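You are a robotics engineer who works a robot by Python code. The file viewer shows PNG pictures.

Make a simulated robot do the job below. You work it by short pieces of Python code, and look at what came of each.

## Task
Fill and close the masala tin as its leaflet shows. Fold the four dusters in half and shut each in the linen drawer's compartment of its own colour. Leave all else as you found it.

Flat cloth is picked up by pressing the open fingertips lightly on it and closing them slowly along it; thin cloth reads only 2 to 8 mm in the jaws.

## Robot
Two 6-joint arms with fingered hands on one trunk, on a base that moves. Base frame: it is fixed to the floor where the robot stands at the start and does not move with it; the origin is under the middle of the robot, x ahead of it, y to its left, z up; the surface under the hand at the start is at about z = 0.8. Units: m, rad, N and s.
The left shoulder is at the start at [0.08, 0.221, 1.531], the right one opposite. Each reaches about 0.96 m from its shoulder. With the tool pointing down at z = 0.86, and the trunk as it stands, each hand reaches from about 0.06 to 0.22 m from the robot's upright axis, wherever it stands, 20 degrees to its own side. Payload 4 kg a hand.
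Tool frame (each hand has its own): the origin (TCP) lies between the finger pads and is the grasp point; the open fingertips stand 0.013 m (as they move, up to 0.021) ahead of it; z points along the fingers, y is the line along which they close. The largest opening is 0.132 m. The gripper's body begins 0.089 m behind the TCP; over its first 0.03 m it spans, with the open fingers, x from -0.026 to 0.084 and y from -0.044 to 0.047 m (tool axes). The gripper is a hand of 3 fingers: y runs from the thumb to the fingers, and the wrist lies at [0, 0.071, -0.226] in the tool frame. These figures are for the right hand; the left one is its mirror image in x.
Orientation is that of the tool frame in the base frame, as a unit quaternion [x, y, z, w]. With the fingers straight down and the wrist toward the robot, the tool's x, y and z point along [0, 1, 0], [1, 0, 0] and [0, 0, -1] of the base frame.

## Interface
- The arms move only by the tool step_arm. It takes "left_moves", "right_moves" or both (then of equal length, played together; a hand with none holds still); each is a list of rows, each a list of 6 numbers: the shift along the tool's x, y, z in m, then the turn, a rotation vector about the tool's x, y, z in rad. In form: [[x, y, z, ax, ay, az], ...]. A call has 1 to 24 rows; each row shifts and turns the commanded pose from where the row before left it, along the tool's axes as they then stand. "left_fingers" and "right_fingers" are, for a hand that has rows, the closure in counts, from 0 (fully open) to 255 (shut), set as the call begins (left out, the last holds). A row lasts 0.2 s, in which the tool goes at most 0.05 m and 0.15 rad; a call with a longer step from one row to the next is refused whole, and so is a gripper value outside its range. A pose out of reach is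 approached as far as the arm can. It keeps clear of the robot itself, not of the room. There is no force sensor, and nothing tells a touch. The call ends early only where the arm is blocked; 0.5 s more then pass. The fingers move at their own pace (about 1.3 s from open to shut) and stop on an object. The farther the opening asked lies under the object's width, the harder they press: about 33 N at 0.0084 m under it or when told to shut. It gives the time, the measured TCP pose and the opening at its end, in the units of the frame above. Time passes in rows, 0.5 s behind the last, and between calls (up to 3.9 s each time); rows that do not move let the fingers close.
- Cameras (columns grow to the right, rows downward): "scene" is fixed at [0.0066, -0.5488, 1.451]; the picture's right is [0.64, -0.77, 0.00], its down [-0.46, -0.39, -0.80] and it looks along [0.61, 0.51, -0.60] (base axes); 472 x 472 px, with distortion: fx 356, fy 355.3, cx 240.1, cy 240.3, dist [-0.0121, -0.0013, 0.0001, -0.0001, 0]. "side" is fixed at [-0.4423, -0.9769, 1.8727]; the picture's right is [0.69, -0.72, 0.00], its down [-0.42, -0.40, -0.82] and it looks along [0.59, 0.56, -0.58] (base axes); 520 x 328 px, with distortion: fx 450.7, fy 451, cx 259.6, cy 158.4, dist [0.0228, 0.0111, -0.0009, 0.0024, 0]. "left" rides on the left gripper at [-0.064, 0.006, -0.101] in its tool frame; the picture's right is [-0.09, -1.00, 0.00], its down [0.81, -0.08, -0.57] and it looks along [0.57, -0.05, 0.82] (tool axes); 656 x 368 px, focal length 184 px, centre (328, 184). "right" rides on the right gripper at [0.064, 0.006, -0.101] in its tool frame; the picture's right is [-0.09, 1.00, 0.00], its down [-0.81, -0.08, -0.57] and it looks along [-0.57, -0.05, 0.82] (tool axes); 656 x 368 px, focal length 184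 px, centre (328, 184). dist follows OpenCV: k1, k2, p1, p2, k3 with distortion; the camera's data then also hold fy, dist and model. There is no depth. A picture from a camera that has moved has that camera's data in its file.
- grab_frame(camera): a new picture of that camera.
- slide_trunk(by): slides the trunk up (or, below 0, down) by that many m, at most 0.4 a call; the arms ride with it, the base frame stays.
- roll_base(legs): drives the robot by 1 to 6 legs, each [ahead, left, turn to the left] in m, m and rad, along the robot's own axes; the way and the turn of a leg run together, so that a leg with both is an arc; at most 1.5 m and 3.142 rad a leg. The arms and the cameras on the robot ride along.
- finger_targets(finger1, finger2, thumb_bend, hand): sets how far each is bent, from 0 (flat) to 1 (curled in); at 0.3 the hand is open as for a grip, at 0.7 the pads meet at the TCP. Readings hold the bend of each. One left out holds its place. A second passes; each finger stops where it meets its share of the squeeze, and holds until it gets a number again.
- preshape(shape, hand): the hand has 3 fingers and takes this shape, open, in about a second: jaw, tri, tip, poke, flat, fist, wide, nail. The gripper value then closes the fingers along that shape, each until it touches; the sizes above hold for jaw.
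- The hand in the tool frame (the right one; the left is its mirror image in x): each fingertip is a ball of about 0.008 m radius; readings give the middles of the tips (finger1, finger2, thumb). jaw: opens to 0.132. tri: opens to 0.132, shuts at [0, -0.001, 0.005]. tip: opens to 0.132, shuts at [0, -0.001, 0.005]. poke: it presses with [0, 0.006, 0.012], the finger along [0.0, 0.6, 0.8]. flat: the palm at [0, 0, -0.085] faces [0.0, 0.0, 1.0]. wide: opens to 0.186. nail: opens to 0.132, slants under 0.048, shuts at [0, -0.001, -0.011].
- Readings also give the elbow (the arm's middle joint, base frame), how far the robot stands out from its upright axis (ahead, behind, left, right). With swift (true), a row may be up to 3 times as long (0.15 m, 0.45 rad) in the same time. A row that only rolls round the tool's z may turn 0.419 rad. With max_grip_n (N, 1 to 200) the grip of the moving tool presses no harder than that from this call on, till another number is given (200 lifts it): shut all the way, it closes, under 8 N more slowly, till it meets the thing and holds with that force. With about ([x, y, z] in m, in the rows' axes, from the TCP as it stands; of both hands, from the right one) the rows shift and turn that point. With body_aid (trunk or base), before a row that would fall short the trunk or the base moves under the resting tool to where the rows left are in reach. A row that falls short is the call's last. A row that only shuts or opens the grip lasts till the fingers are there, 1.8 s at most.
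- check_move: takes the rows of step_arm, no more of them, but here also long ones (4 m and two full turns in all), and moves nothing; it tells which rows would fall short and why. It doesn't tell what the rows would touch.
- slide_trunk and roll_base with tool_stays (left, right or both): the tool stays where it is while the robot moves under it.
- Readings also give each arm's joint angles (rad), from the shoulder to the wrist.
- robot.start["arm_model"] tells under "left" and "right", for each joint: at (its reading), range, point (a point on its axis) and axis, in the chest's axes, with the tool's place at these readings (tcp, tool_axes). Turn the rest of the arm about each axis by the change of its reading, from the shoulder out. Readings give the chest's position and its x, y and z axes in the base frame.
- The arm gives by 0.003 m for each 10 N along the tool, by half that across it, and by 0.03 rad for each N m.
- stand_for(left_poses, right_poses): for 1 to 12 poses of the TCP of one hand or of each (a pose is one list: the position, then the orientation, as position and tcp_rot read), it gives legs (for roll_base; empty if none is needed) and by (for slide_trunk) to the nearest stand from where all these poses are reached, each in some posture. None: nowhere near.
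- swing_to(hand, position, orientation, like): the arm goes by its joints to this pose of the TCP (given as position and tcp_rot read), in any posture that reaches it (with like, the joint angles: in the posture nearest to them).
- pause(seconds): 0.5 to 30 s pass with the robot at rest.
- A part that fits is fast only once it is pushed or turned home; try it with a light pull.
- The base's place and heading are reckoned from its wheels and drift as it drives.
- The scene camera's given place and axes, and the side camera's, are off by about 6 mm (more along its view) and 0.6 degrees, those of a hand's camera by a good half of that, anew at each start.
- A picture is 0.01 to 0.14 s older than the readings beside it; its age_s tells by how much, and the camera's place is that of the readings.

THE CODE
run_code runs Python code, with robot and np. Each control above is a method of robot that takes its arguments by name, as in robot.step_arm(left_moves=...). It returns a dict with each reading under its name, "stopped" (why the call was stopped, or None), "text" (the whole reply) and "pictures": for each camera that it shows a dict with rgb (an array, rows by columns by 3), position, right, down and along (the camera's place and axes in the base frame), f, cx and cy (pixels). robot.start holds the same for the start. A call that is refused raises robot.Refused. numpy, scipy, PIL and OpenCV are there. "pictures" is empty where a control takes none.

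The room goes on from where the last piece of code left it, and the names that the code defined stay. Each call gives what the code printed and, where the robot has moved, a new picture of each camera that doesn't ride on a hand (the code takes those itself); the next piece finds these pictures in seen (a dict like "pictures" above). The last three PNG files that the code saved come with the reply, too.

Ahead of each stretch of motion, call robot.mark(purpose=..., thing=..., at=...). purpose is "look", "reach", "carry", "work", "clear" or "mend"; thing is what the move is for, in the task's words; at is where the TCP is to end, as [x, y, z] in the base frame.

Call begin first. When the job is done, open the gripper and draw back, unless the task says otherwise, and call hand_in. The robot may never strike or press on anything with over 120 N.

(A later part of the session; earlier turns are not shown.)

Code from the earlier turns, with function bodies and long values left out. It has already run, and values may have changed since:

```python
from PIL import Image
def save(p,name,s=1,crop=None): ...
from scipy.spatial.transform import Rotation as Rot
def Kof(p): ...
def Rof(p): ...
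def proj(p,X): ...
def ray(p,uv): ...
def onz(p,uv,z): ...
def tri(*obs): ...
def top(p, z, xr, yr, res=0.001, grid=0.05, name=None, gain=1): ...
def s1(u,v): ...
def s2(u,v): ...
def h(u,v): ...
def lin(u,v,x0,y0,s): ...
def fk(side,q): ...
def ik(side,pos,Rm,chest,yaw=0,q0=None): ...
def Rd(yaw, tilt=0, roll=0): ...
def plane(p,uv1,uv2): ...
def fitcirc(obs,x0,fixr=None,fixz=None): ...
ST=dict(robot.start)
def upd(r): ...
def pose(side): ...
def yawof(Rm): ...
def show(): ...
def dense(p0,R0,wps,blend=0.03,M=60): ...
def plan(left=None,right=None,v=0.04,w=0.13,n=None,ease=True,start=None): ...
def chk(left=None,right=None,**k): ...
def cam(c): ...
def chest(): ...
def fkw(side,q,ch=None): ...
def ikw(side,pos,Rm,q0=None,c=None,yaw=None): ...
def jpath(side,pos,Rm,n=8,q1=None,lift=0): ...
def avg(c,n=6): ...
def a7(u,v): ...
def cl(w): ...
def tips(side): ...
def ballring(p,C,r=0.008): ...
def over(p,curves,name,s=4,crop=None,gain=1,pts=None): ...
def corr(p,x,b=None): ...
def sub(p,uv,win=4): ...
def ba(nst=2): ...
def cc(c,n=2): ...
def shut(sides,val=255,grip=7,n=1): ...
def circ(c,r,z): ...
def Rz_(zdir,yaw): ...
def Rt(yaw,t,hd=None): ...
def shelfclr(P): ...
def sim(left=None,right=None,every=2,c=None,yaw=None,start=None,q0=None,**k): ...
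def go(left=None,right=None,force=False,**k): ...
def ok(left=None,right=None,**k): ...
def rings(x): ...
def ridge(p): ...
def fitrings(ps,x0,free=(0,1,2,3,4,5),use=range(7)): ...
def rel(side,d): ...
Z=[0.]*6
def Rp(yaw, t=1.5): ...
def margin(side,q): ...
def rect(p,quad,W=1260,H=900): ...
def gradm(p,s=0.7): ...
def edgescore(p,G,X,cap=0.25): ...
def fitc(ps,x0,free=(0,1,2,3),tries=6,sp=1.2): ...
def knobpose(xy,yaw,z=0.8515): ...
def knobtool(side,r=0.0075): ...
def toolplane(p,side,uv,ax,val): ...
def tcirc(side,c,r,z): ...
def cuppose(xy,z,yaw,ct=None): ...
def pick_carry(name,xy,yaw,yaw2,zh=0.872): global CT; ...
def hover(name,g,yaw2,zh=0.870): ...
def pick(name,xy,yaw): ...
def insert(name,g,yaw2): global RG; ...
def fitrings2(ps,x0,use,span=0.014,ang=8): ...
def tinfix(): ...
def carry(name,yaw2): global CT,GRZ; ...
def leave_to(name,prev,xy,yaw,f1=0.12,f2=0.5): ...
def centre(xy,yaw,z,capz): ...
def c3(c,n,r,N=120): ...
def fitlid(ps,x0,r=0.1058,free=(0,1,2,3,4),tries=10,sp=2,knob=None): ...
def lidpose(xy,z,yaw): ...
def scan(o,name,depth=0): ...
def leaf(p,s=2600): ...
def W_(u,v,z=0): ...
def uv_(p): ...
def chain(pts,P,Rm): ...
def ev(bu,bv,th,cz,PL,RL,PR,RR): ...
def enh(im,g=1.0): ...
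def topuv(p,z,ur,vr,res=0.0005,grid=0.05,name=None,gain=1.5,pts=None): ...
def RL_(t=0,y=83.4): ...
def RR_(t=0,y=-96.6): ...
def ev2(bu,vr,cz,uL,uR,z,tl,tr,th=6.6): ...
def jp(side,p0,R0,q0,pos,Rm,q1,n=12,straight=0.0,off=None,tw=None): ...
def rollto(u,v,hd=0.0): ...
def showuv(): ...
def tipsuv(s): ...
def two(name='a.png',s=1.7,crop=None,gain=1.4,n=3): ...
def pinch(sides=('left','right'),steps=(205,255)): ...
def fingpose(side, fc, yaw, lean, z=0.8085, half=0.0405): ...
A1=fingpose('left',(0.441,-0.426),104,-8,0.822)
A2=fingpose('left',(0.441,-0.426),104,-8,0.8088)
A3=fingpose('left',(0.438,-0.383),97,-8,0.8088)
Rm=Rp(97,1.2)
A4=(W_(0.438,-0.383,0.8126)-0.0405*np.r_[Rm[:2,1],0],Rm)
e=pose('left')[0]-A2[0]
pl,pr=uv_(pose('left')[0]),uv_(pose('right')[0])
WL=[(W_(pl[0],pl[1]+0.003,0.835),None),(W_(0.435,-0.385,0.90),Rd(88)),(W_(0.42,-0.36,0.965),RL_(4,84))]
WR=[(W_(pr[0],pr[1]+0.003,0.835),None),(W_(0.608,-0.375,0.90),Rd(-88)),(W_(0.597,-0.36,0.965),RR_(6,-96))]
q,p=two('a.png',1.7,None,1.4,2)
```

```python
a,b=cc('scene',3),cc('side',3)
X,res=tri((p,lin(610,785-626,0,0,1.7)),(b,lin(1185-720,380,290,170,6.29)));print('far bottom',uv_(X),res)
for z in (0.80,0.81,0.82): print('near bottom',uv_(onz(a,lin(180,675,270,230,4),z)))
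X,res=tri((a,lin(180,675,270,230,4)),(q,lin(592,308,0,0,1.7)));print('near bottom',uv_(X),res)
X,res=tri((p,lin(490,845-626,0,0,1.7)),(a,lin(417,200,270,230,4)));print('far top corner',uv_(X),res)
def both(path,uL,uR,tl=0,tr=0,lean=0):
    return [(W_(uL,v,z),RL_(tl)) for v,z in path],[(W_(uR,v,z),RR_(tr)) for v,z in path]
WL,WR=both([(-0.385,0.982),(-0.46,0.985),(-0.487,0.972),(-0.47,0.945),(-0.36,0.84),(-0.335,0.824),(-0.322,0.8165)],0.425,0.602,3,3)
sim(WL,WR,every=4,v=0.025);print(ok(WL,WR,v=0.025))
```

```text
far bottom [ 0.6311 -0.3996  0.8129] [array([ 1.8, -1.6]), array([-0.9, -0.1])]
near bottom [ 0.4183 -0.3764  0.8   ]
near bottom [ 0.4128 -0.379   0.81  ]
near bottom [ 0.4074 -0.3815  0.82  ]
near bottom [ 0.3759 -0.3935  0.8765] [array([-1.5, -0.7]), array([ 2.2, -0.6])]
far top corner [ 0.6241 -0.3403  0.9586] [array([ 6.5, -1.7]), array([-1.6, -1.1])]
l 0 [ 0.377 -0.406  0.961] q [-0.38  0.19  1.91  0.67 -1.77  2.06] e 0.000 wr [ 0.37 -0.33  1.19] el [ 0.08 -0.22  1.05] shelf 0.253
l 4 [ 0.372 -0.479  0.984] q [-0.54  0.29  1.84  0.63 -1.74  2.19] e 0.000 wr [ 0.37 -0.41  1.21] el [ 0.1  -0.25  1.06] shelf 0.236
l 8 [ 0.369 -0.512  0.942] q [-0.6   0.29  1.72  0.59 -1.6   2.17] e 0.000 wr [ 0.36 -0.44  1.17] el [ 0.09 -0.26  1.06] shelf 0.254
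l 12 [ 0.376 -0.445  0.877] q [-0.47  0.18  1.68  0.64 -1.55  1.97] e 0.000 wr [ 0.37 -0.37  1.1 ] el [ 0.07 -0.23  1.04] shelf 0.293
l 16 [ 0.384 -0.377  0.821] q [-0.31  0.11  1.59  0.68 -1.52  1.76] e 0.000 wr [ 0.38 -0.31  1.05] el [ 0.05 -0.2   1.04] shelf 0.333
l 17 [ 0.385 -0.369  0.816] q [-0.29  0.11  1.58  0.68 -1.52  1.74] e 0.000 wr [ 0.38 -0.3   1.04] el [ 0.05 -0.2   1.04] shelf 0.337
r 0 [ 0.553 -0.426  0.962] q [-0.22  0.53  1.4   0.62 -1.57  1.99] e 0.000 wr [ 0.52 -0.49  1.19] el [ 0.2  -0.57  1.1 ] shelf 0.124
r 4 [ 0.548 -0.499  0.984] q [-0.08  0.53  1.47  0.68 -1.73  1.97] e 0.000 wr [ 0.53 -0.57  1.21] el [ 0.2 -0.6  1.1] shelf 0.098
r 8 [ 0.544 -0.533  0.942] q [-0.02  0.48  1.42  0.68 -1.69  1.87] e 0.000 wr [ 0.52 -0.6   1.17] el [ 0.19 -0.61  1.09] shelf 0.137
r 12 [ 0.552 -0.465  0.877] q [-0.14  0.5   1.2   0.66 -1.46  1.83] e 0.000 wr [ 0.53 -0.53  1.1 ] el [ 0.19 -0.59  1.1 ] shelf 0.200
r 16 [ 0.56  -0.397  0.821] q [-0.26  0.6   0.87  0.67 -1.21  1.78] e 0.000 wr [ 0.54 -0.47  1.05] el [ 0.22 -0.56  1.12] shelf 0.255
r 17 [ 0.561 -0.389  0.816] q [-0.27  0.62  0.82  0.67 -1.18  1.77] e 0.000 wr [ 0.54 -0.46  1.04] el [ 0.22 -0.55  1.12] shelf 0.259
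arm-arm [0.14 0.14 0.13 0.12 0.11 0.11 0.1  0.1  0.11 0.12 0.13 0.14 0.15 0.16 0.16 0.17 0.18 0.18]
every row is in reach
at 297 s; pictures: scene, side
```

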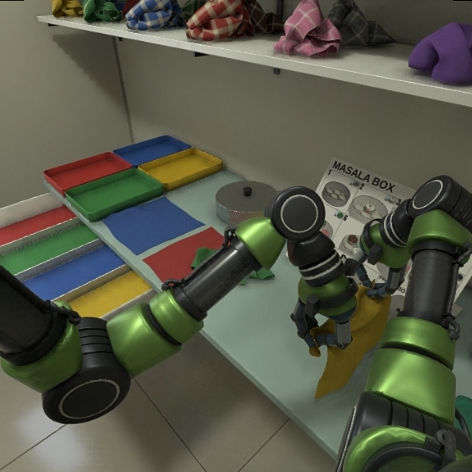

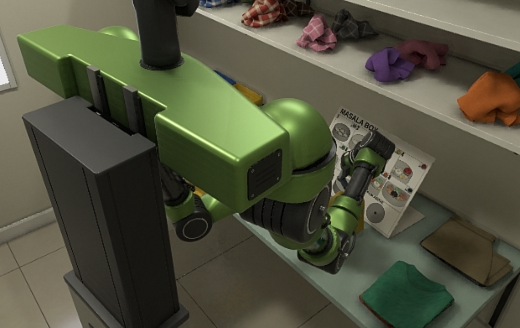

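```python
path=[(-0.38,0.975),(-0.435,0.978),(-0.455,0.970),(-0.44,0.948),(-0.335,0.85),(-0.30,0.832),(-0.285,0.828),(-0.295,0.8135)]
WL,WR=both(path,0.420,0.598,3,4)
for i in (-3,-2,-1): WL[i]=(WL[i][0],Rp(83.4,0));WR[i]=(WR[i][0],Rp(-96.6,2))
print(ok(WL,WR,v=0.024))
robot.mark(purpose='work',thing='yellow duster (spread it flat)',at=WL[-1][0].tolist())
go(WL,WR,v=0.024);showuv();print(tipsuv('left'),tipsuv('right'))
q,p=two('a.png',2.4,(110,0,560,250),1.4,2)
over(cc('scene',2),[],'c.png',5,(240,250,440,440),1.7)
```

```text
every row is in reach
left 16 rows; at [ 0.3827 -0.3382  0.8169] err mm [-0.6  3.1  3.4] deg 0.2 w 0.0082
right 16 rows; at [ 0.5593 -0.3602  0.8153] err mm [-0.8  1.6  1.8] deg 0.4 w 0.006
left uv [ 0.419  -0.292   0.8169] yaw 83.3 z [ 0.  0. -1.] w 0.0082 q [-0.23  0.11  1.59  0.69 -1.61  1.73]
right uv [ 0.597  -0.2935  0.8153] yaw -96.3 z [ 0.   -0.03 -1.  ] w 0.006 q [-0.32  0.7   0.7   0.65 -1.15  1.82]
[[ 0.4308 -0.282   0.8139]
 [ 0.4074 -0.2842  0.8145]
 [ 0.4186 -0.2922  0.8202]] [[ 0.6094 -0.2934  0.8116]
 [ 0.5852 -0.2921  0.8129]
 [ 0.5958 -0.2796  0.8134]]
at 301 s; pictures: scene, side, a.png, c.png
```

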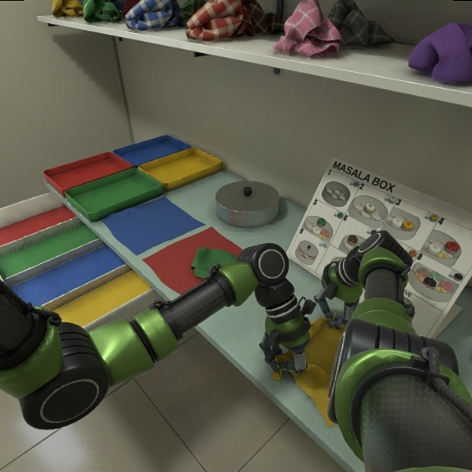

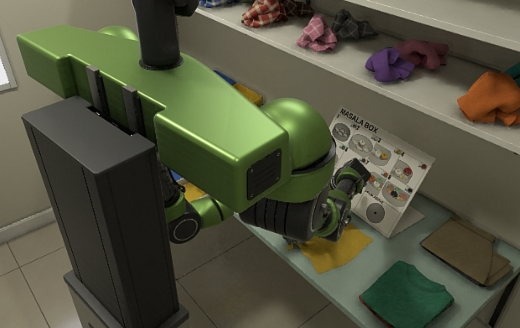

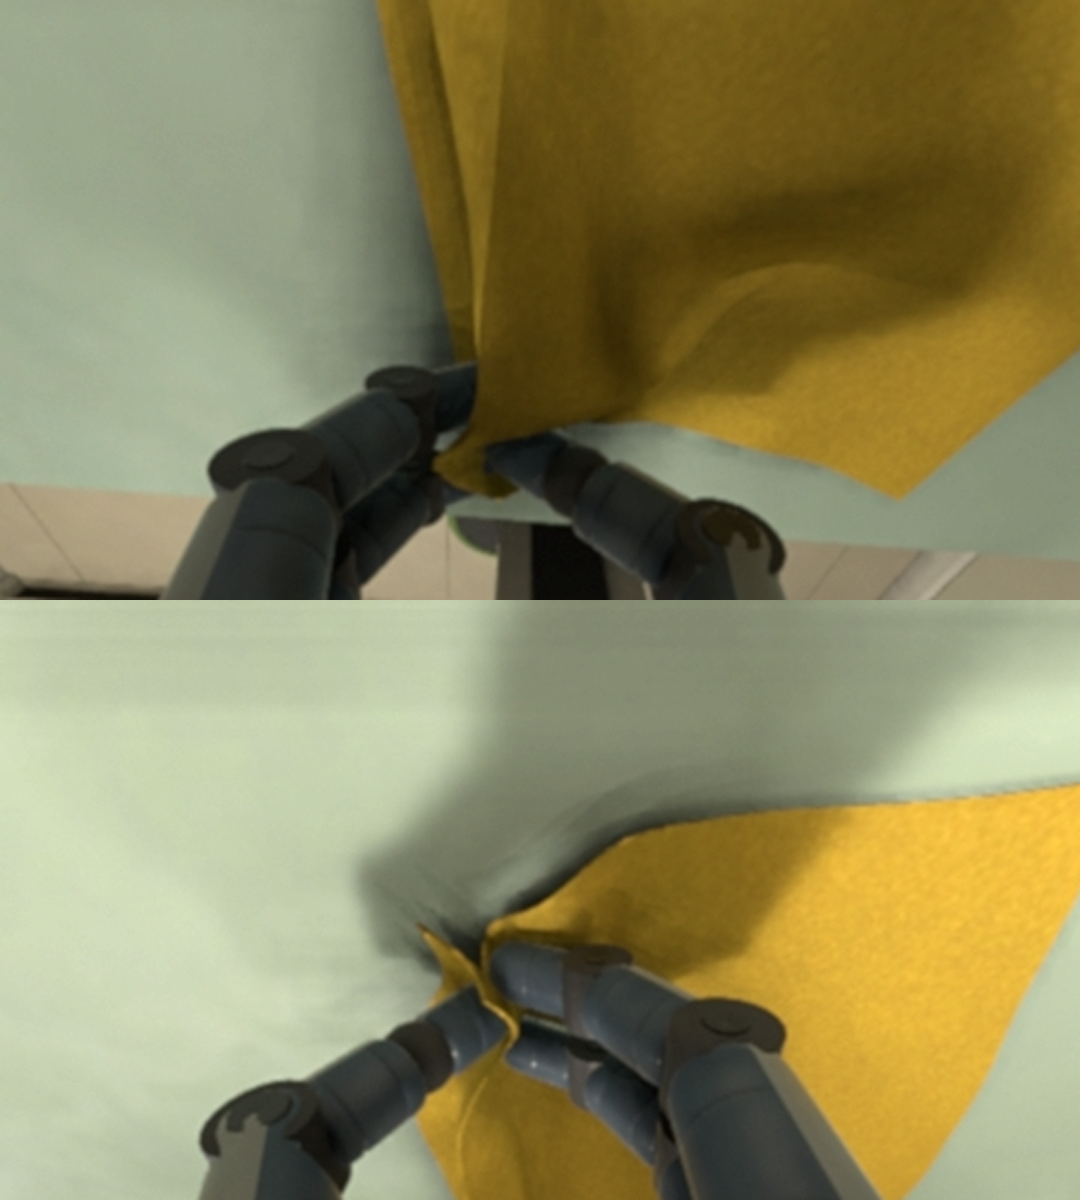

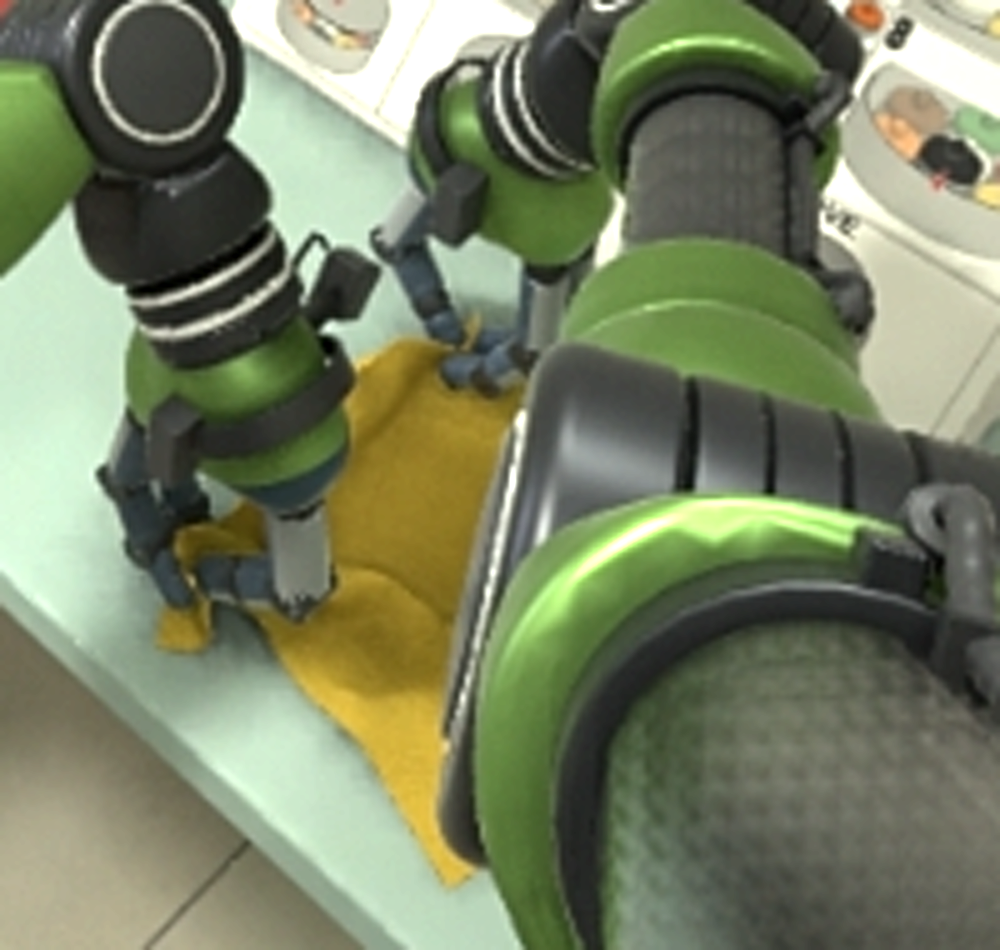

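```python
def rows_to(side,seq):
    # seq: list of (d_world, R or None), relative steps from the commanded pose
    Rm=pose(side)[1];out=[]
    for d,R2 in seq:
        R2=Rm if R2 is None else R2
        out.append(list(map(float,np.r_[Rm.T@np.array(d,float),Rot.from_matrix(Rm.T@R2).as_rotvec()])));Rm=R2
    return out
def step(L=None,R=None,lf=None,rf=None,**k):
    a=dict(k)
    if L: a['left_moves']=rows_to('left',[x if isinstance(x,tuple) else (x,None) for x in L])
    if R: a['right_moves']=rows_to('right',[x if isinstance(x,tuple) else (x,None) for x in R])
    if lf is not None:a['left_fingers']=int(lf)
    if rf is not None:a['right_fingers']=int(rf)
    r=upd(robot.step_arm(**a))
    if r['stopped']: print('STOPPED',r['stopped'])
    return r
robot.mark(purpose='work',thing='yellow duster (spread it flat)',at=W_(0.41,-0.245,0.815).tolist())
step([(W_(0,0,-0.004),Rp(83.4,-3.5))],[(W_(0,0,-0.0035),Rp(-96.6,4))])
print(tipsuv('left')[:,2],tipsuv('right')[:,2])
step([W_(0,0.004,0.001),W_(-0.003,0.012,0.001),W_(-0.004,0.014,0.001),W_(-0.003,0.012,0),W_(-0.002,0.005,0.004),W_(-0.002,0.002,0.016),W_(0,0,0.025)],
     [W_(0,0.004,0.001),W_(0.001,0.012,0.001),W_(0.002,0.014,0.001),W_(0.001,0.012,0),W_(0,0.004,0.004),W_(0,0,0.016),W_(0,0,0.025)],lf=cl(0.07),rf=cl(0.07))
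showuv()
q,p=cc('left',2),cc('right',2)
topuv(p,0.803,(0.34,0.70),(-0.52,-0.14),0.0004,name='a.png',gain=1.4)
topuv(q,0.803,(0.35,0.56),(-0.52,-0.14),0.0004,name='b.png',gain=1.8)
over(cc('scene',2),[],'c.png',5,(220,250,420,440),1.7)
```

```text
[0.8124 0.8131 0.8193] [0.811  0.8123 0.8135]
left uv [ 0.41   -0.2505  0.8171] yaw 83.3 z [-0.   -0.05 -1.  ] w 0.0632 q [-0.1   0.08  1.61  0.75 -1.68  1.63]
right uv [ 0.6016 -0.257   0.8163] yaw -96.8 z [-0.01 -0.05 -1.  ] w 0.0656 q [-0.37  0.99  0.12  0.73 -0.91  1.68]
at 304 s; pictures: scene, side, a.png, b.png, c.png
```

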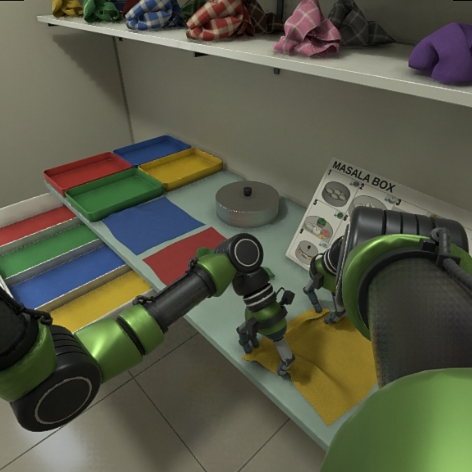

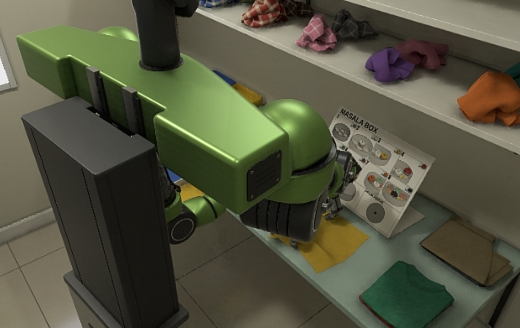

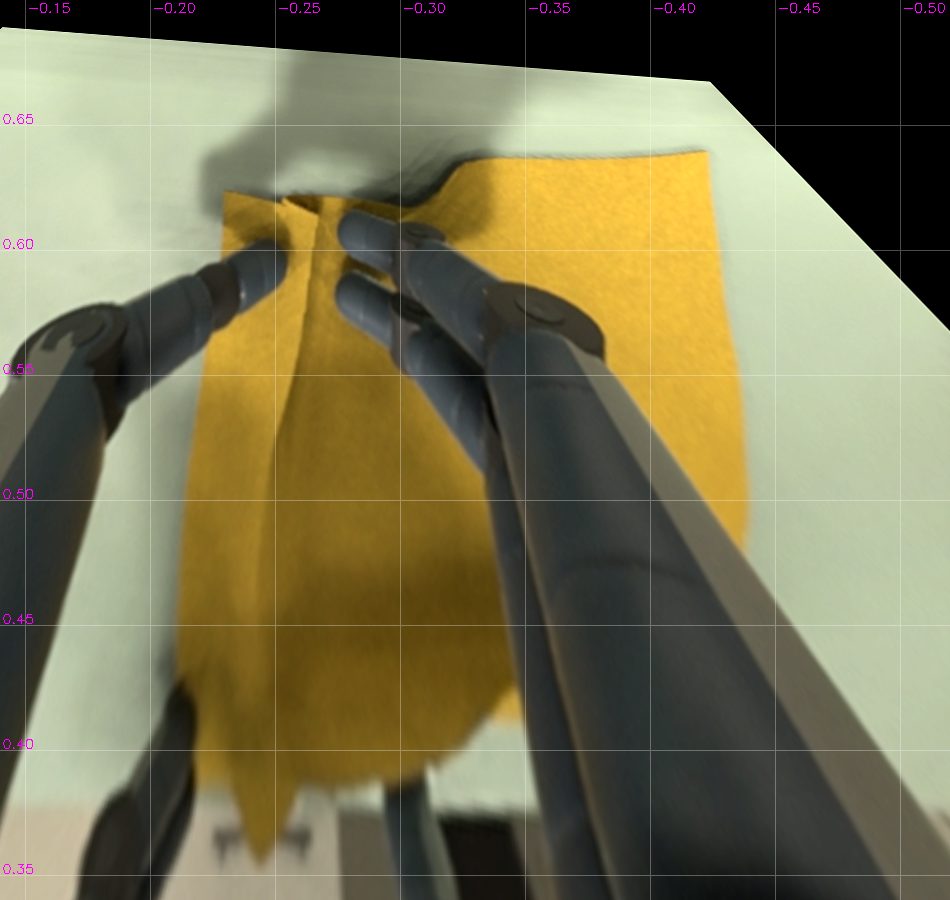

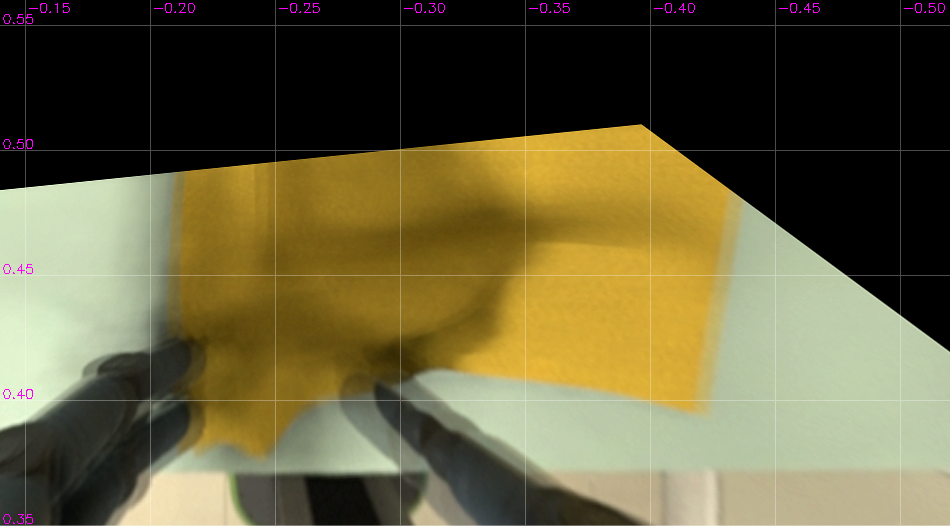

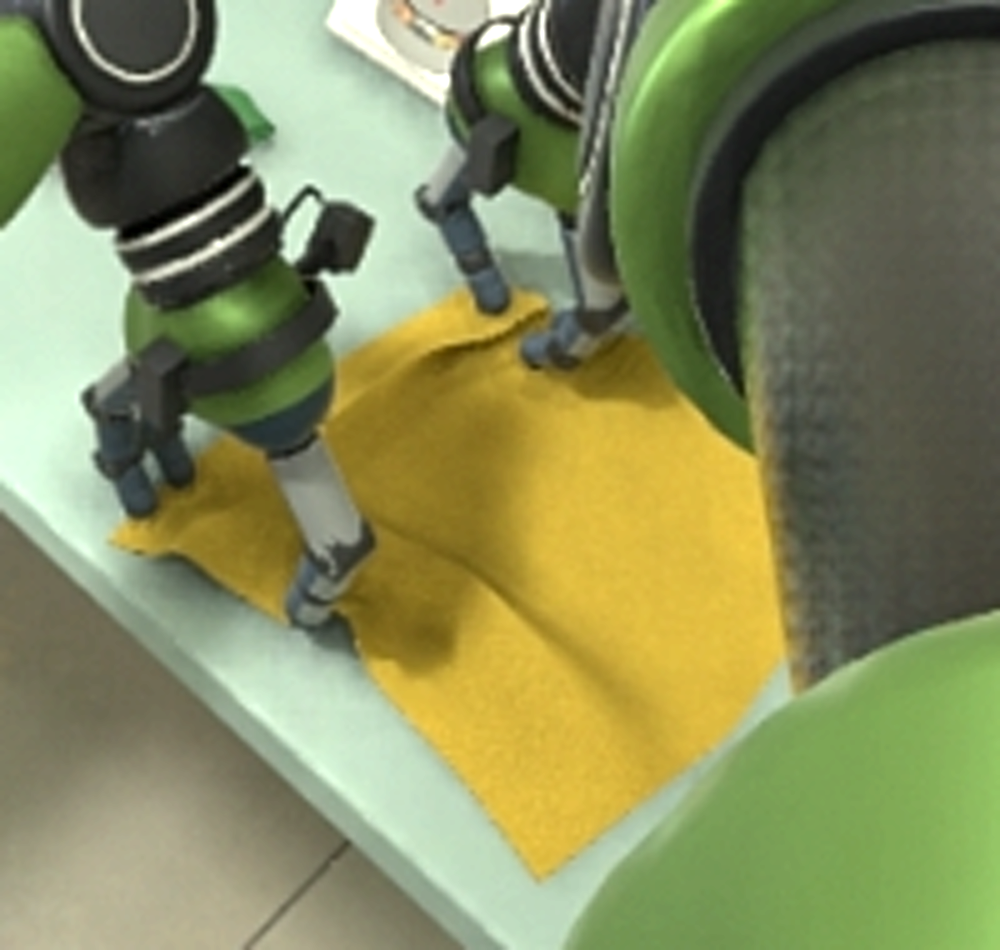

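```python
print(ST['text'][-900:])
r=robot.grab_frame(camera='right');print({k:v for k,v in r.items() if k not in('pictures','text')});print(r['text'][:300])
q,p=two('a.png',2.4,(110,0,560,250),1.4,1)
```

```text
[0.0421, -0.1851, 1.0351]
right_position: [0.5681, -0.3244, 0.8163]
right_tcp_rot: [0.998, -0.059, -0.002, 0.027]
right_width: 0.0656
right_shape: jaw
right_bend: [0.51, 0.52, 0.48]
right_fingertips: [[0.0121, 0.039, 0.0046], [-0.0122, 0.0374, 0.0045], [0.0004, -0.0451, 0.0037]]
right_joint angles: [-0.372, 0.991, 0.0, 0.124, 0.73, -0.909, 1.677]
right_elbow: [0.2898, -0.4916, 1.2301]
right hand out of reach, approached as far as the arm can: row 4 (row 4: the arm is stretched; short by 0.008 m and 0.0 rad)
left joints allow a turn about the tool's z of: [0.524, -1.222]
right joints allow a turn about the tool's z of: [0.0, 0.0]
trunk travel left (down, up): [-0.658, 0.182]
robot x, y, heading: [-0.1055, -0.4022, 0.019]
stands out: [0.761, 0.29, 0.3, 0.313]
chest position: [-0.0985, -0.401, 1.405]
chest axes: [[0.9998, 0.0182, -0.0017], [-0.0182, 0.9998, -0.0003], [0.0017, 0.0003, 1.0]]
{'stopped': None, 'taken': ''}
taken
at 304 s; pictures: a.png
```

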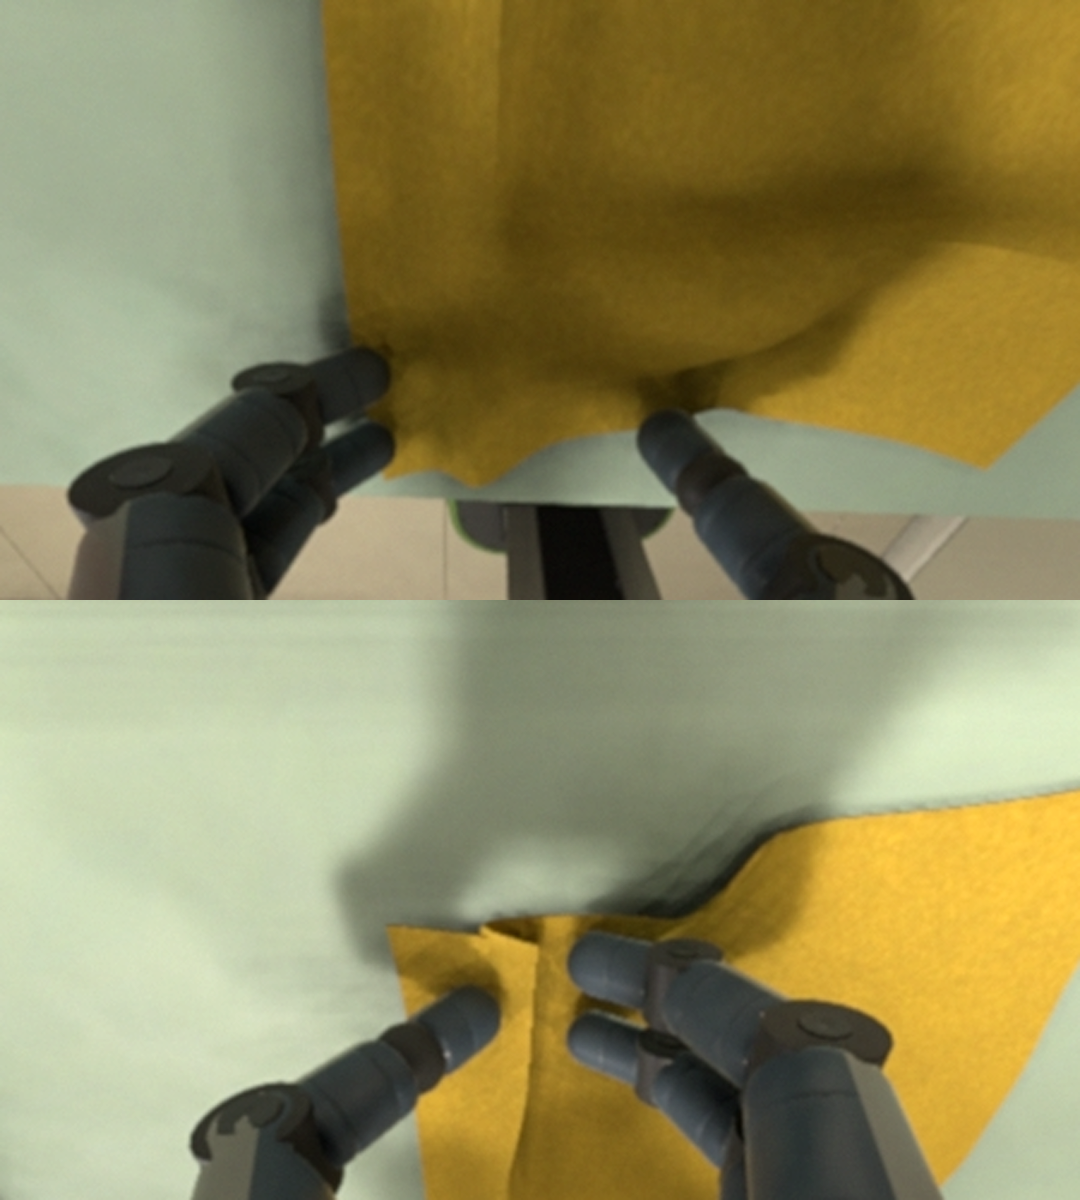

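```python
robot.mark(purpose='reach',thing='yellow duster',at=W_(0.435,-0.30,0.812).tolist())
pl,pr=pose('left')[0],pose('right')[0]
WL=[(pl+[0,0,0.022],None),(W_(0.425,-0.275,0.858),Rp(83.4,0)),(W_(0.432,-0.298,0.858),Rp(83.4,1.2))]
WR=[(pr+[0,0,0.022],None),(W_(0.598,-0.28,0.858),Rp(-96.6,2)),(W_(0.597,-0.303,0.858),Rp(-96.6,1.2))]
go(WL,WR,lf=cl(0.072),rf=cl(0.072),n=6,force=True);showuv()
q,p=cc('left',2),cc('right',2)
pts=np.vstack([tipsuv('left'),tipsuv('right')])[:,:2]
topuv(p,0.803,(0.34,0.70),(-0.50,-0.14),0.0004,name='a.png',gain=1.4,pts=pts)
topuv(q,0.803,(0.35,0.56),(-0.50,-0.14),0.0004,name='b.png',gain=1.8,pts=pts)
over(cc('scene',2),[],'c.png',5,(220,250,420,440),1.7)
```

```text
left 6 rows; at [ 0.3938 -0.346   0.8561] err mm [-1.1 -0.3 -1.9] deg 1.1 w 0.0737
right 6 rows; at [ 0.5556 -0.3734  0.8565] err mm [-2.6 -3.8 -1.5] deg 1.2 w 0.0721
left uv [ 0.431  -0.2984  0.8561] yaw 83.5 z [-0.01  0.   -1.  ] w 0.0737 q [-0.24  0.16  1.65  0.7  -1.68  1.81]
right uv [ 0.5948 -0.3071  0.8565] yaw -96.8 z [-0.   -0.04 -1.  ] w 0.0721 q [-0.3   0.62  0.95  0.61 -1.31  1.92]
at 306 s; pictures: scene, side, a.png, b.png, c.png
```

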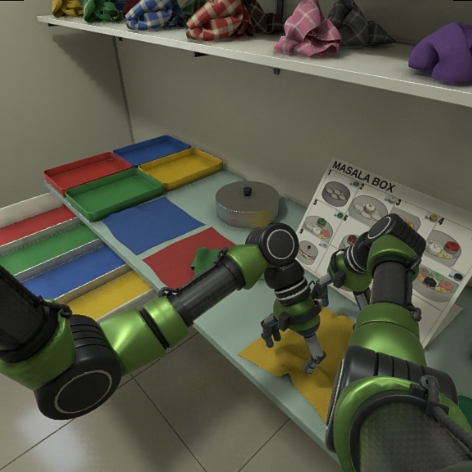

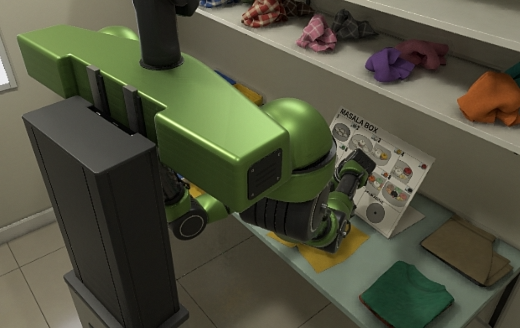

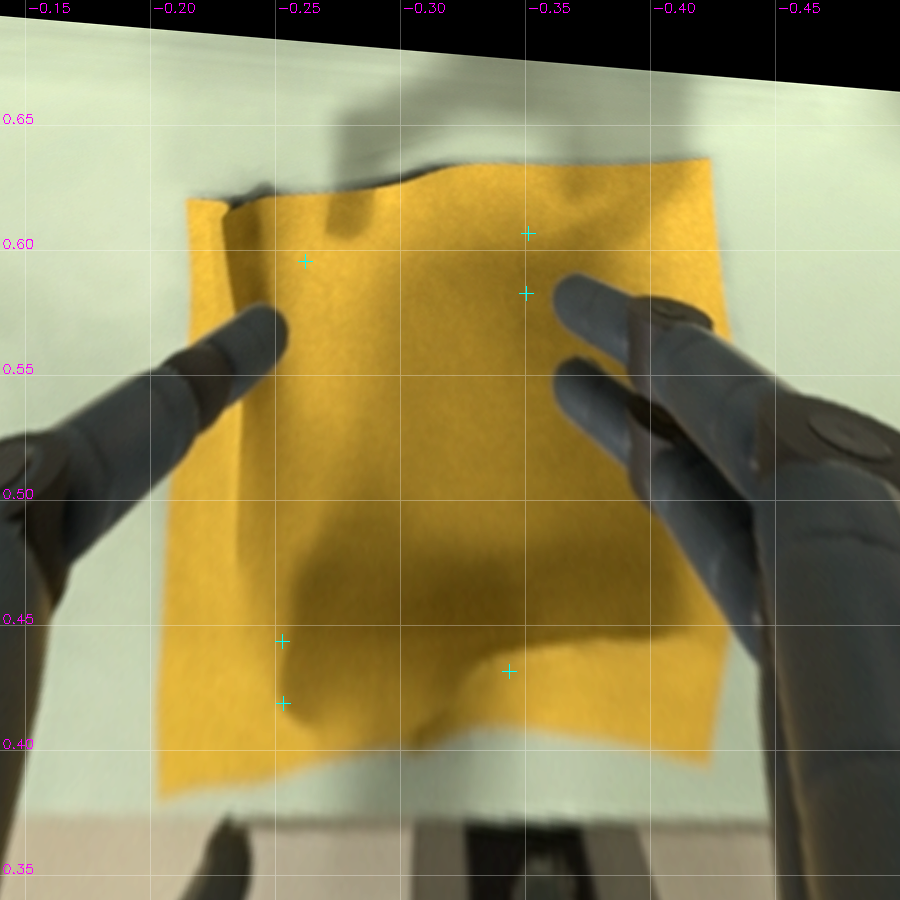

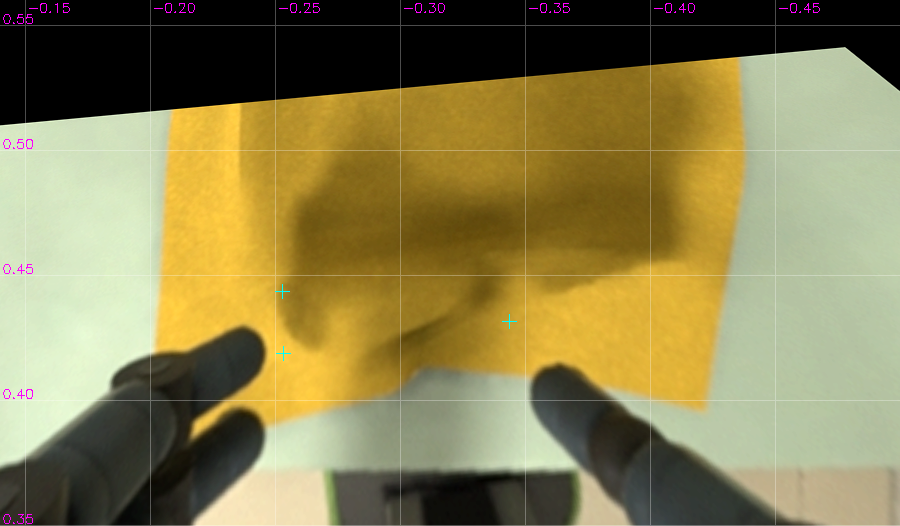

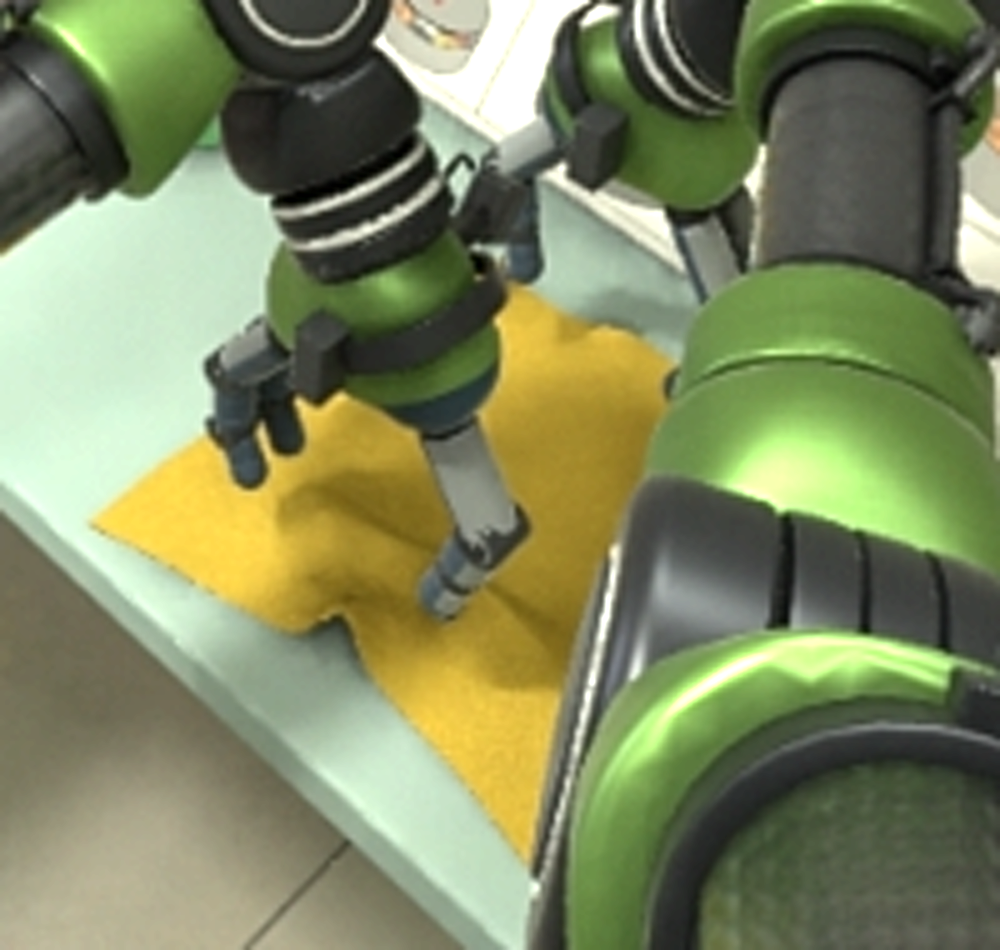

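```python
def press_pinch(gl,gr,yl=83.4,yr=-96.6,w=0.068,zc=0.8126,lean=1.2,name='a.png'):
    L=R=None;a={}
    if gl is not None: Rl=Rp(yl,lean);L=[(W_(*gl,zc+0.013),Rl),(W_(*gl,zc),Rl)]
    if gr is not None: Rr=Rp(yr,lean);R=[(W_(*gr,zc+0.013),Rr),(W_(*gr,zc),Rr)]
    go(L,R,lf=cl(w) if L else None,rf=cl(w) if R else None,v=0.018)
    sides=[s for s,x in(('left',L),('right',R)) if x]
    for s in sides: print(s,tipsuv(s).round(4).tolist())
    return sides
def close_on(sides,n=7):
    a={}
    for s in sides: a[s+'_moves']=[Z]*n;a[s+'_fingers']=255
    upd(robot.step_arm(max_grip_n=200,**a))
    for s in sides: print(s,'t',ST['time'],'w',ST[s+'_width'],'z',pose(s)[0][2],ST[s+'_fingertips'])
robot.mark(purpose='reach',thing='yellow duster',at=W_(0.434,-0.305,0.8126).tolist())
sd=press_pinch((0.434,-0.305),(0.598,-0.303))
close_on(sd)
q,p=two('a.png',2.4,(110,0,560,250),1.4,1)
over(cc('scene',2),[],'c.png',5,(220,250,420,440),1.7)
```

```text
left 4 rows; at [ 0.3972 -0.3531  0.8154] err mm [ 1.1 -0.2  2.8] deg 0.3 w 0.0668
right 4 rows; at [ 0.5581 -0.3681  0.8155] err mm [-1.1  1.6  2.9] deg 0.5 w 0.0665
left [[0.4468, -0.2627, 0.8116], [0.4232, -0.2634, 0.8108], [0.4347, -0.3463, 0.8103]]
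right [[0.6081, -0.3439, 0.8107], [0.5843, -0.3433, 0.8107], [0.598, -0.2598, 0.8109]]
left t 309.4 w 0.0429 z 0.8157 [[-0.0115, 0.0194, 0.0047], [0.0115, 0.0174, 0.0058], [0.0, -0.0407, 0.0038]]
right t 309.4 w 0.0436 z 0.8163 [[0.012, 0.0261, 0.0054], [-0.0119, 0.0162, 0.005], [-0.0003, -0.0401, 0.0052]]
at 311 s; pictures: scene, side, a.png, c.png
```

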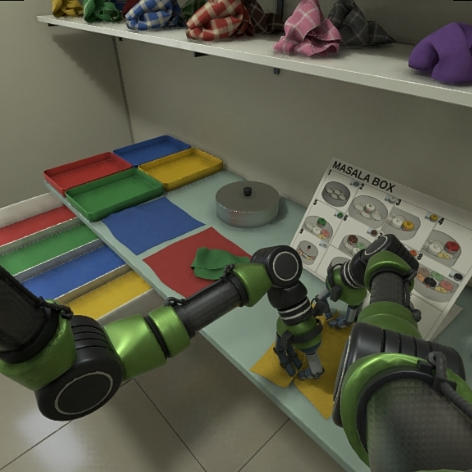

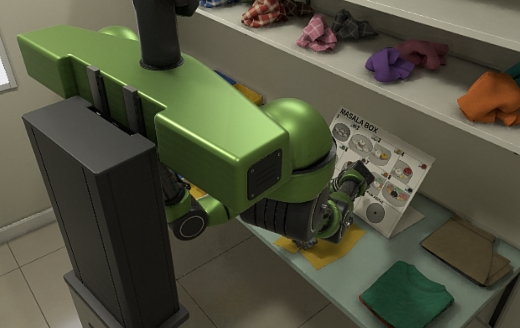

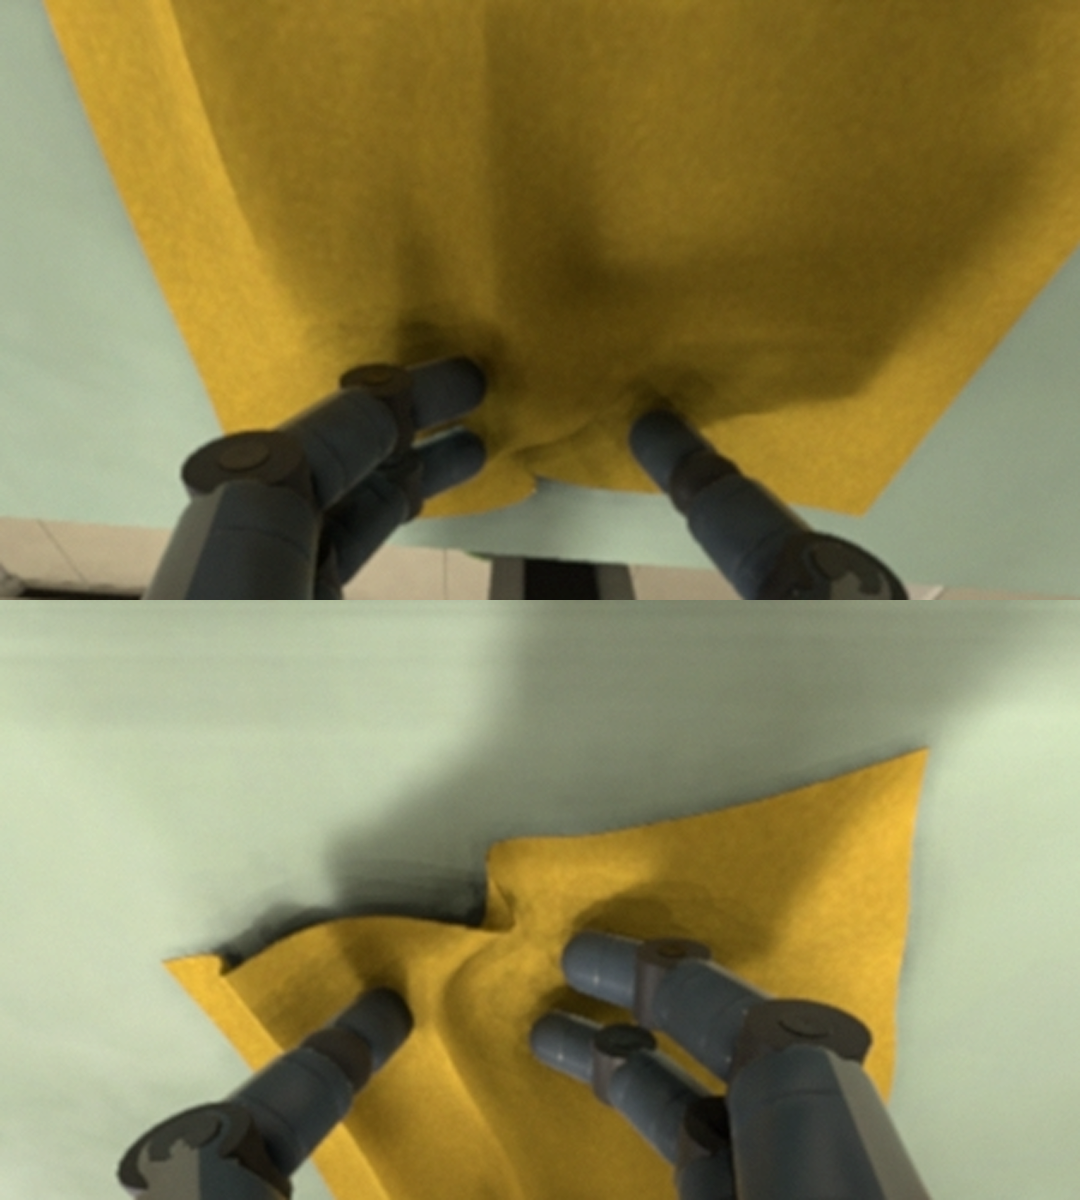

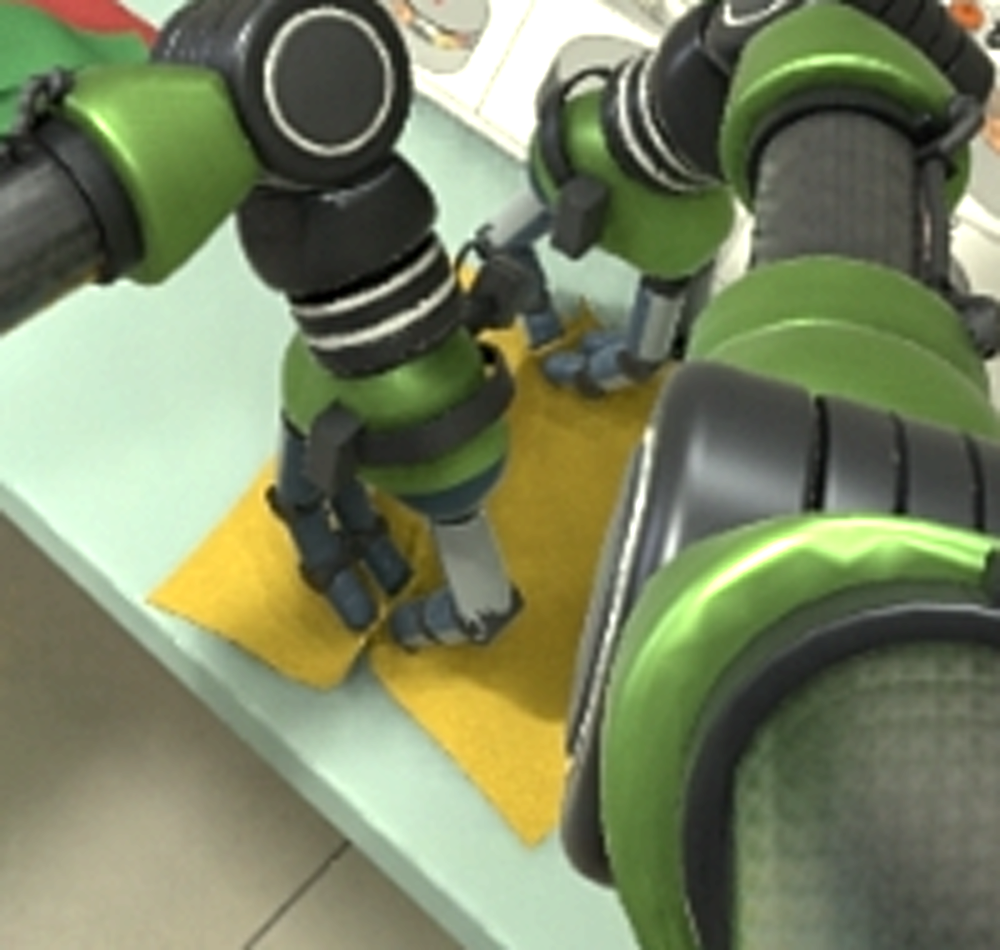

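```python
upd(robot.pause(seconds=0.8))
for s in sd: print(s,'t',ST['time'],'w',ST[s+'_width'],'z',pose(s)[0][2],ST[s+'_fingertips'])
q,p=two('a.png',2.4,(110,0,560,250),1.4,1)
over(cc('scene',2),[],'c.png',5,(220,250,420,440),1.7)
```

```text
left t 311.9 w 0.0142 z 0.8131 [[-0.0121, -0.0091, -0.0002], [0.0122, -0.0093, -0.0008], [0.0002, -0.0256, 0.0009]]
right t 311.9 w 0.0149 z 0.8131 [[0.0117, -0.0043, 0.0003], [-0.0121, -0.0073, 0.0012], [0.0015, -0.0222, 0.0012]]
at 312 s; pictures: scene, side, a.png, c.png
```

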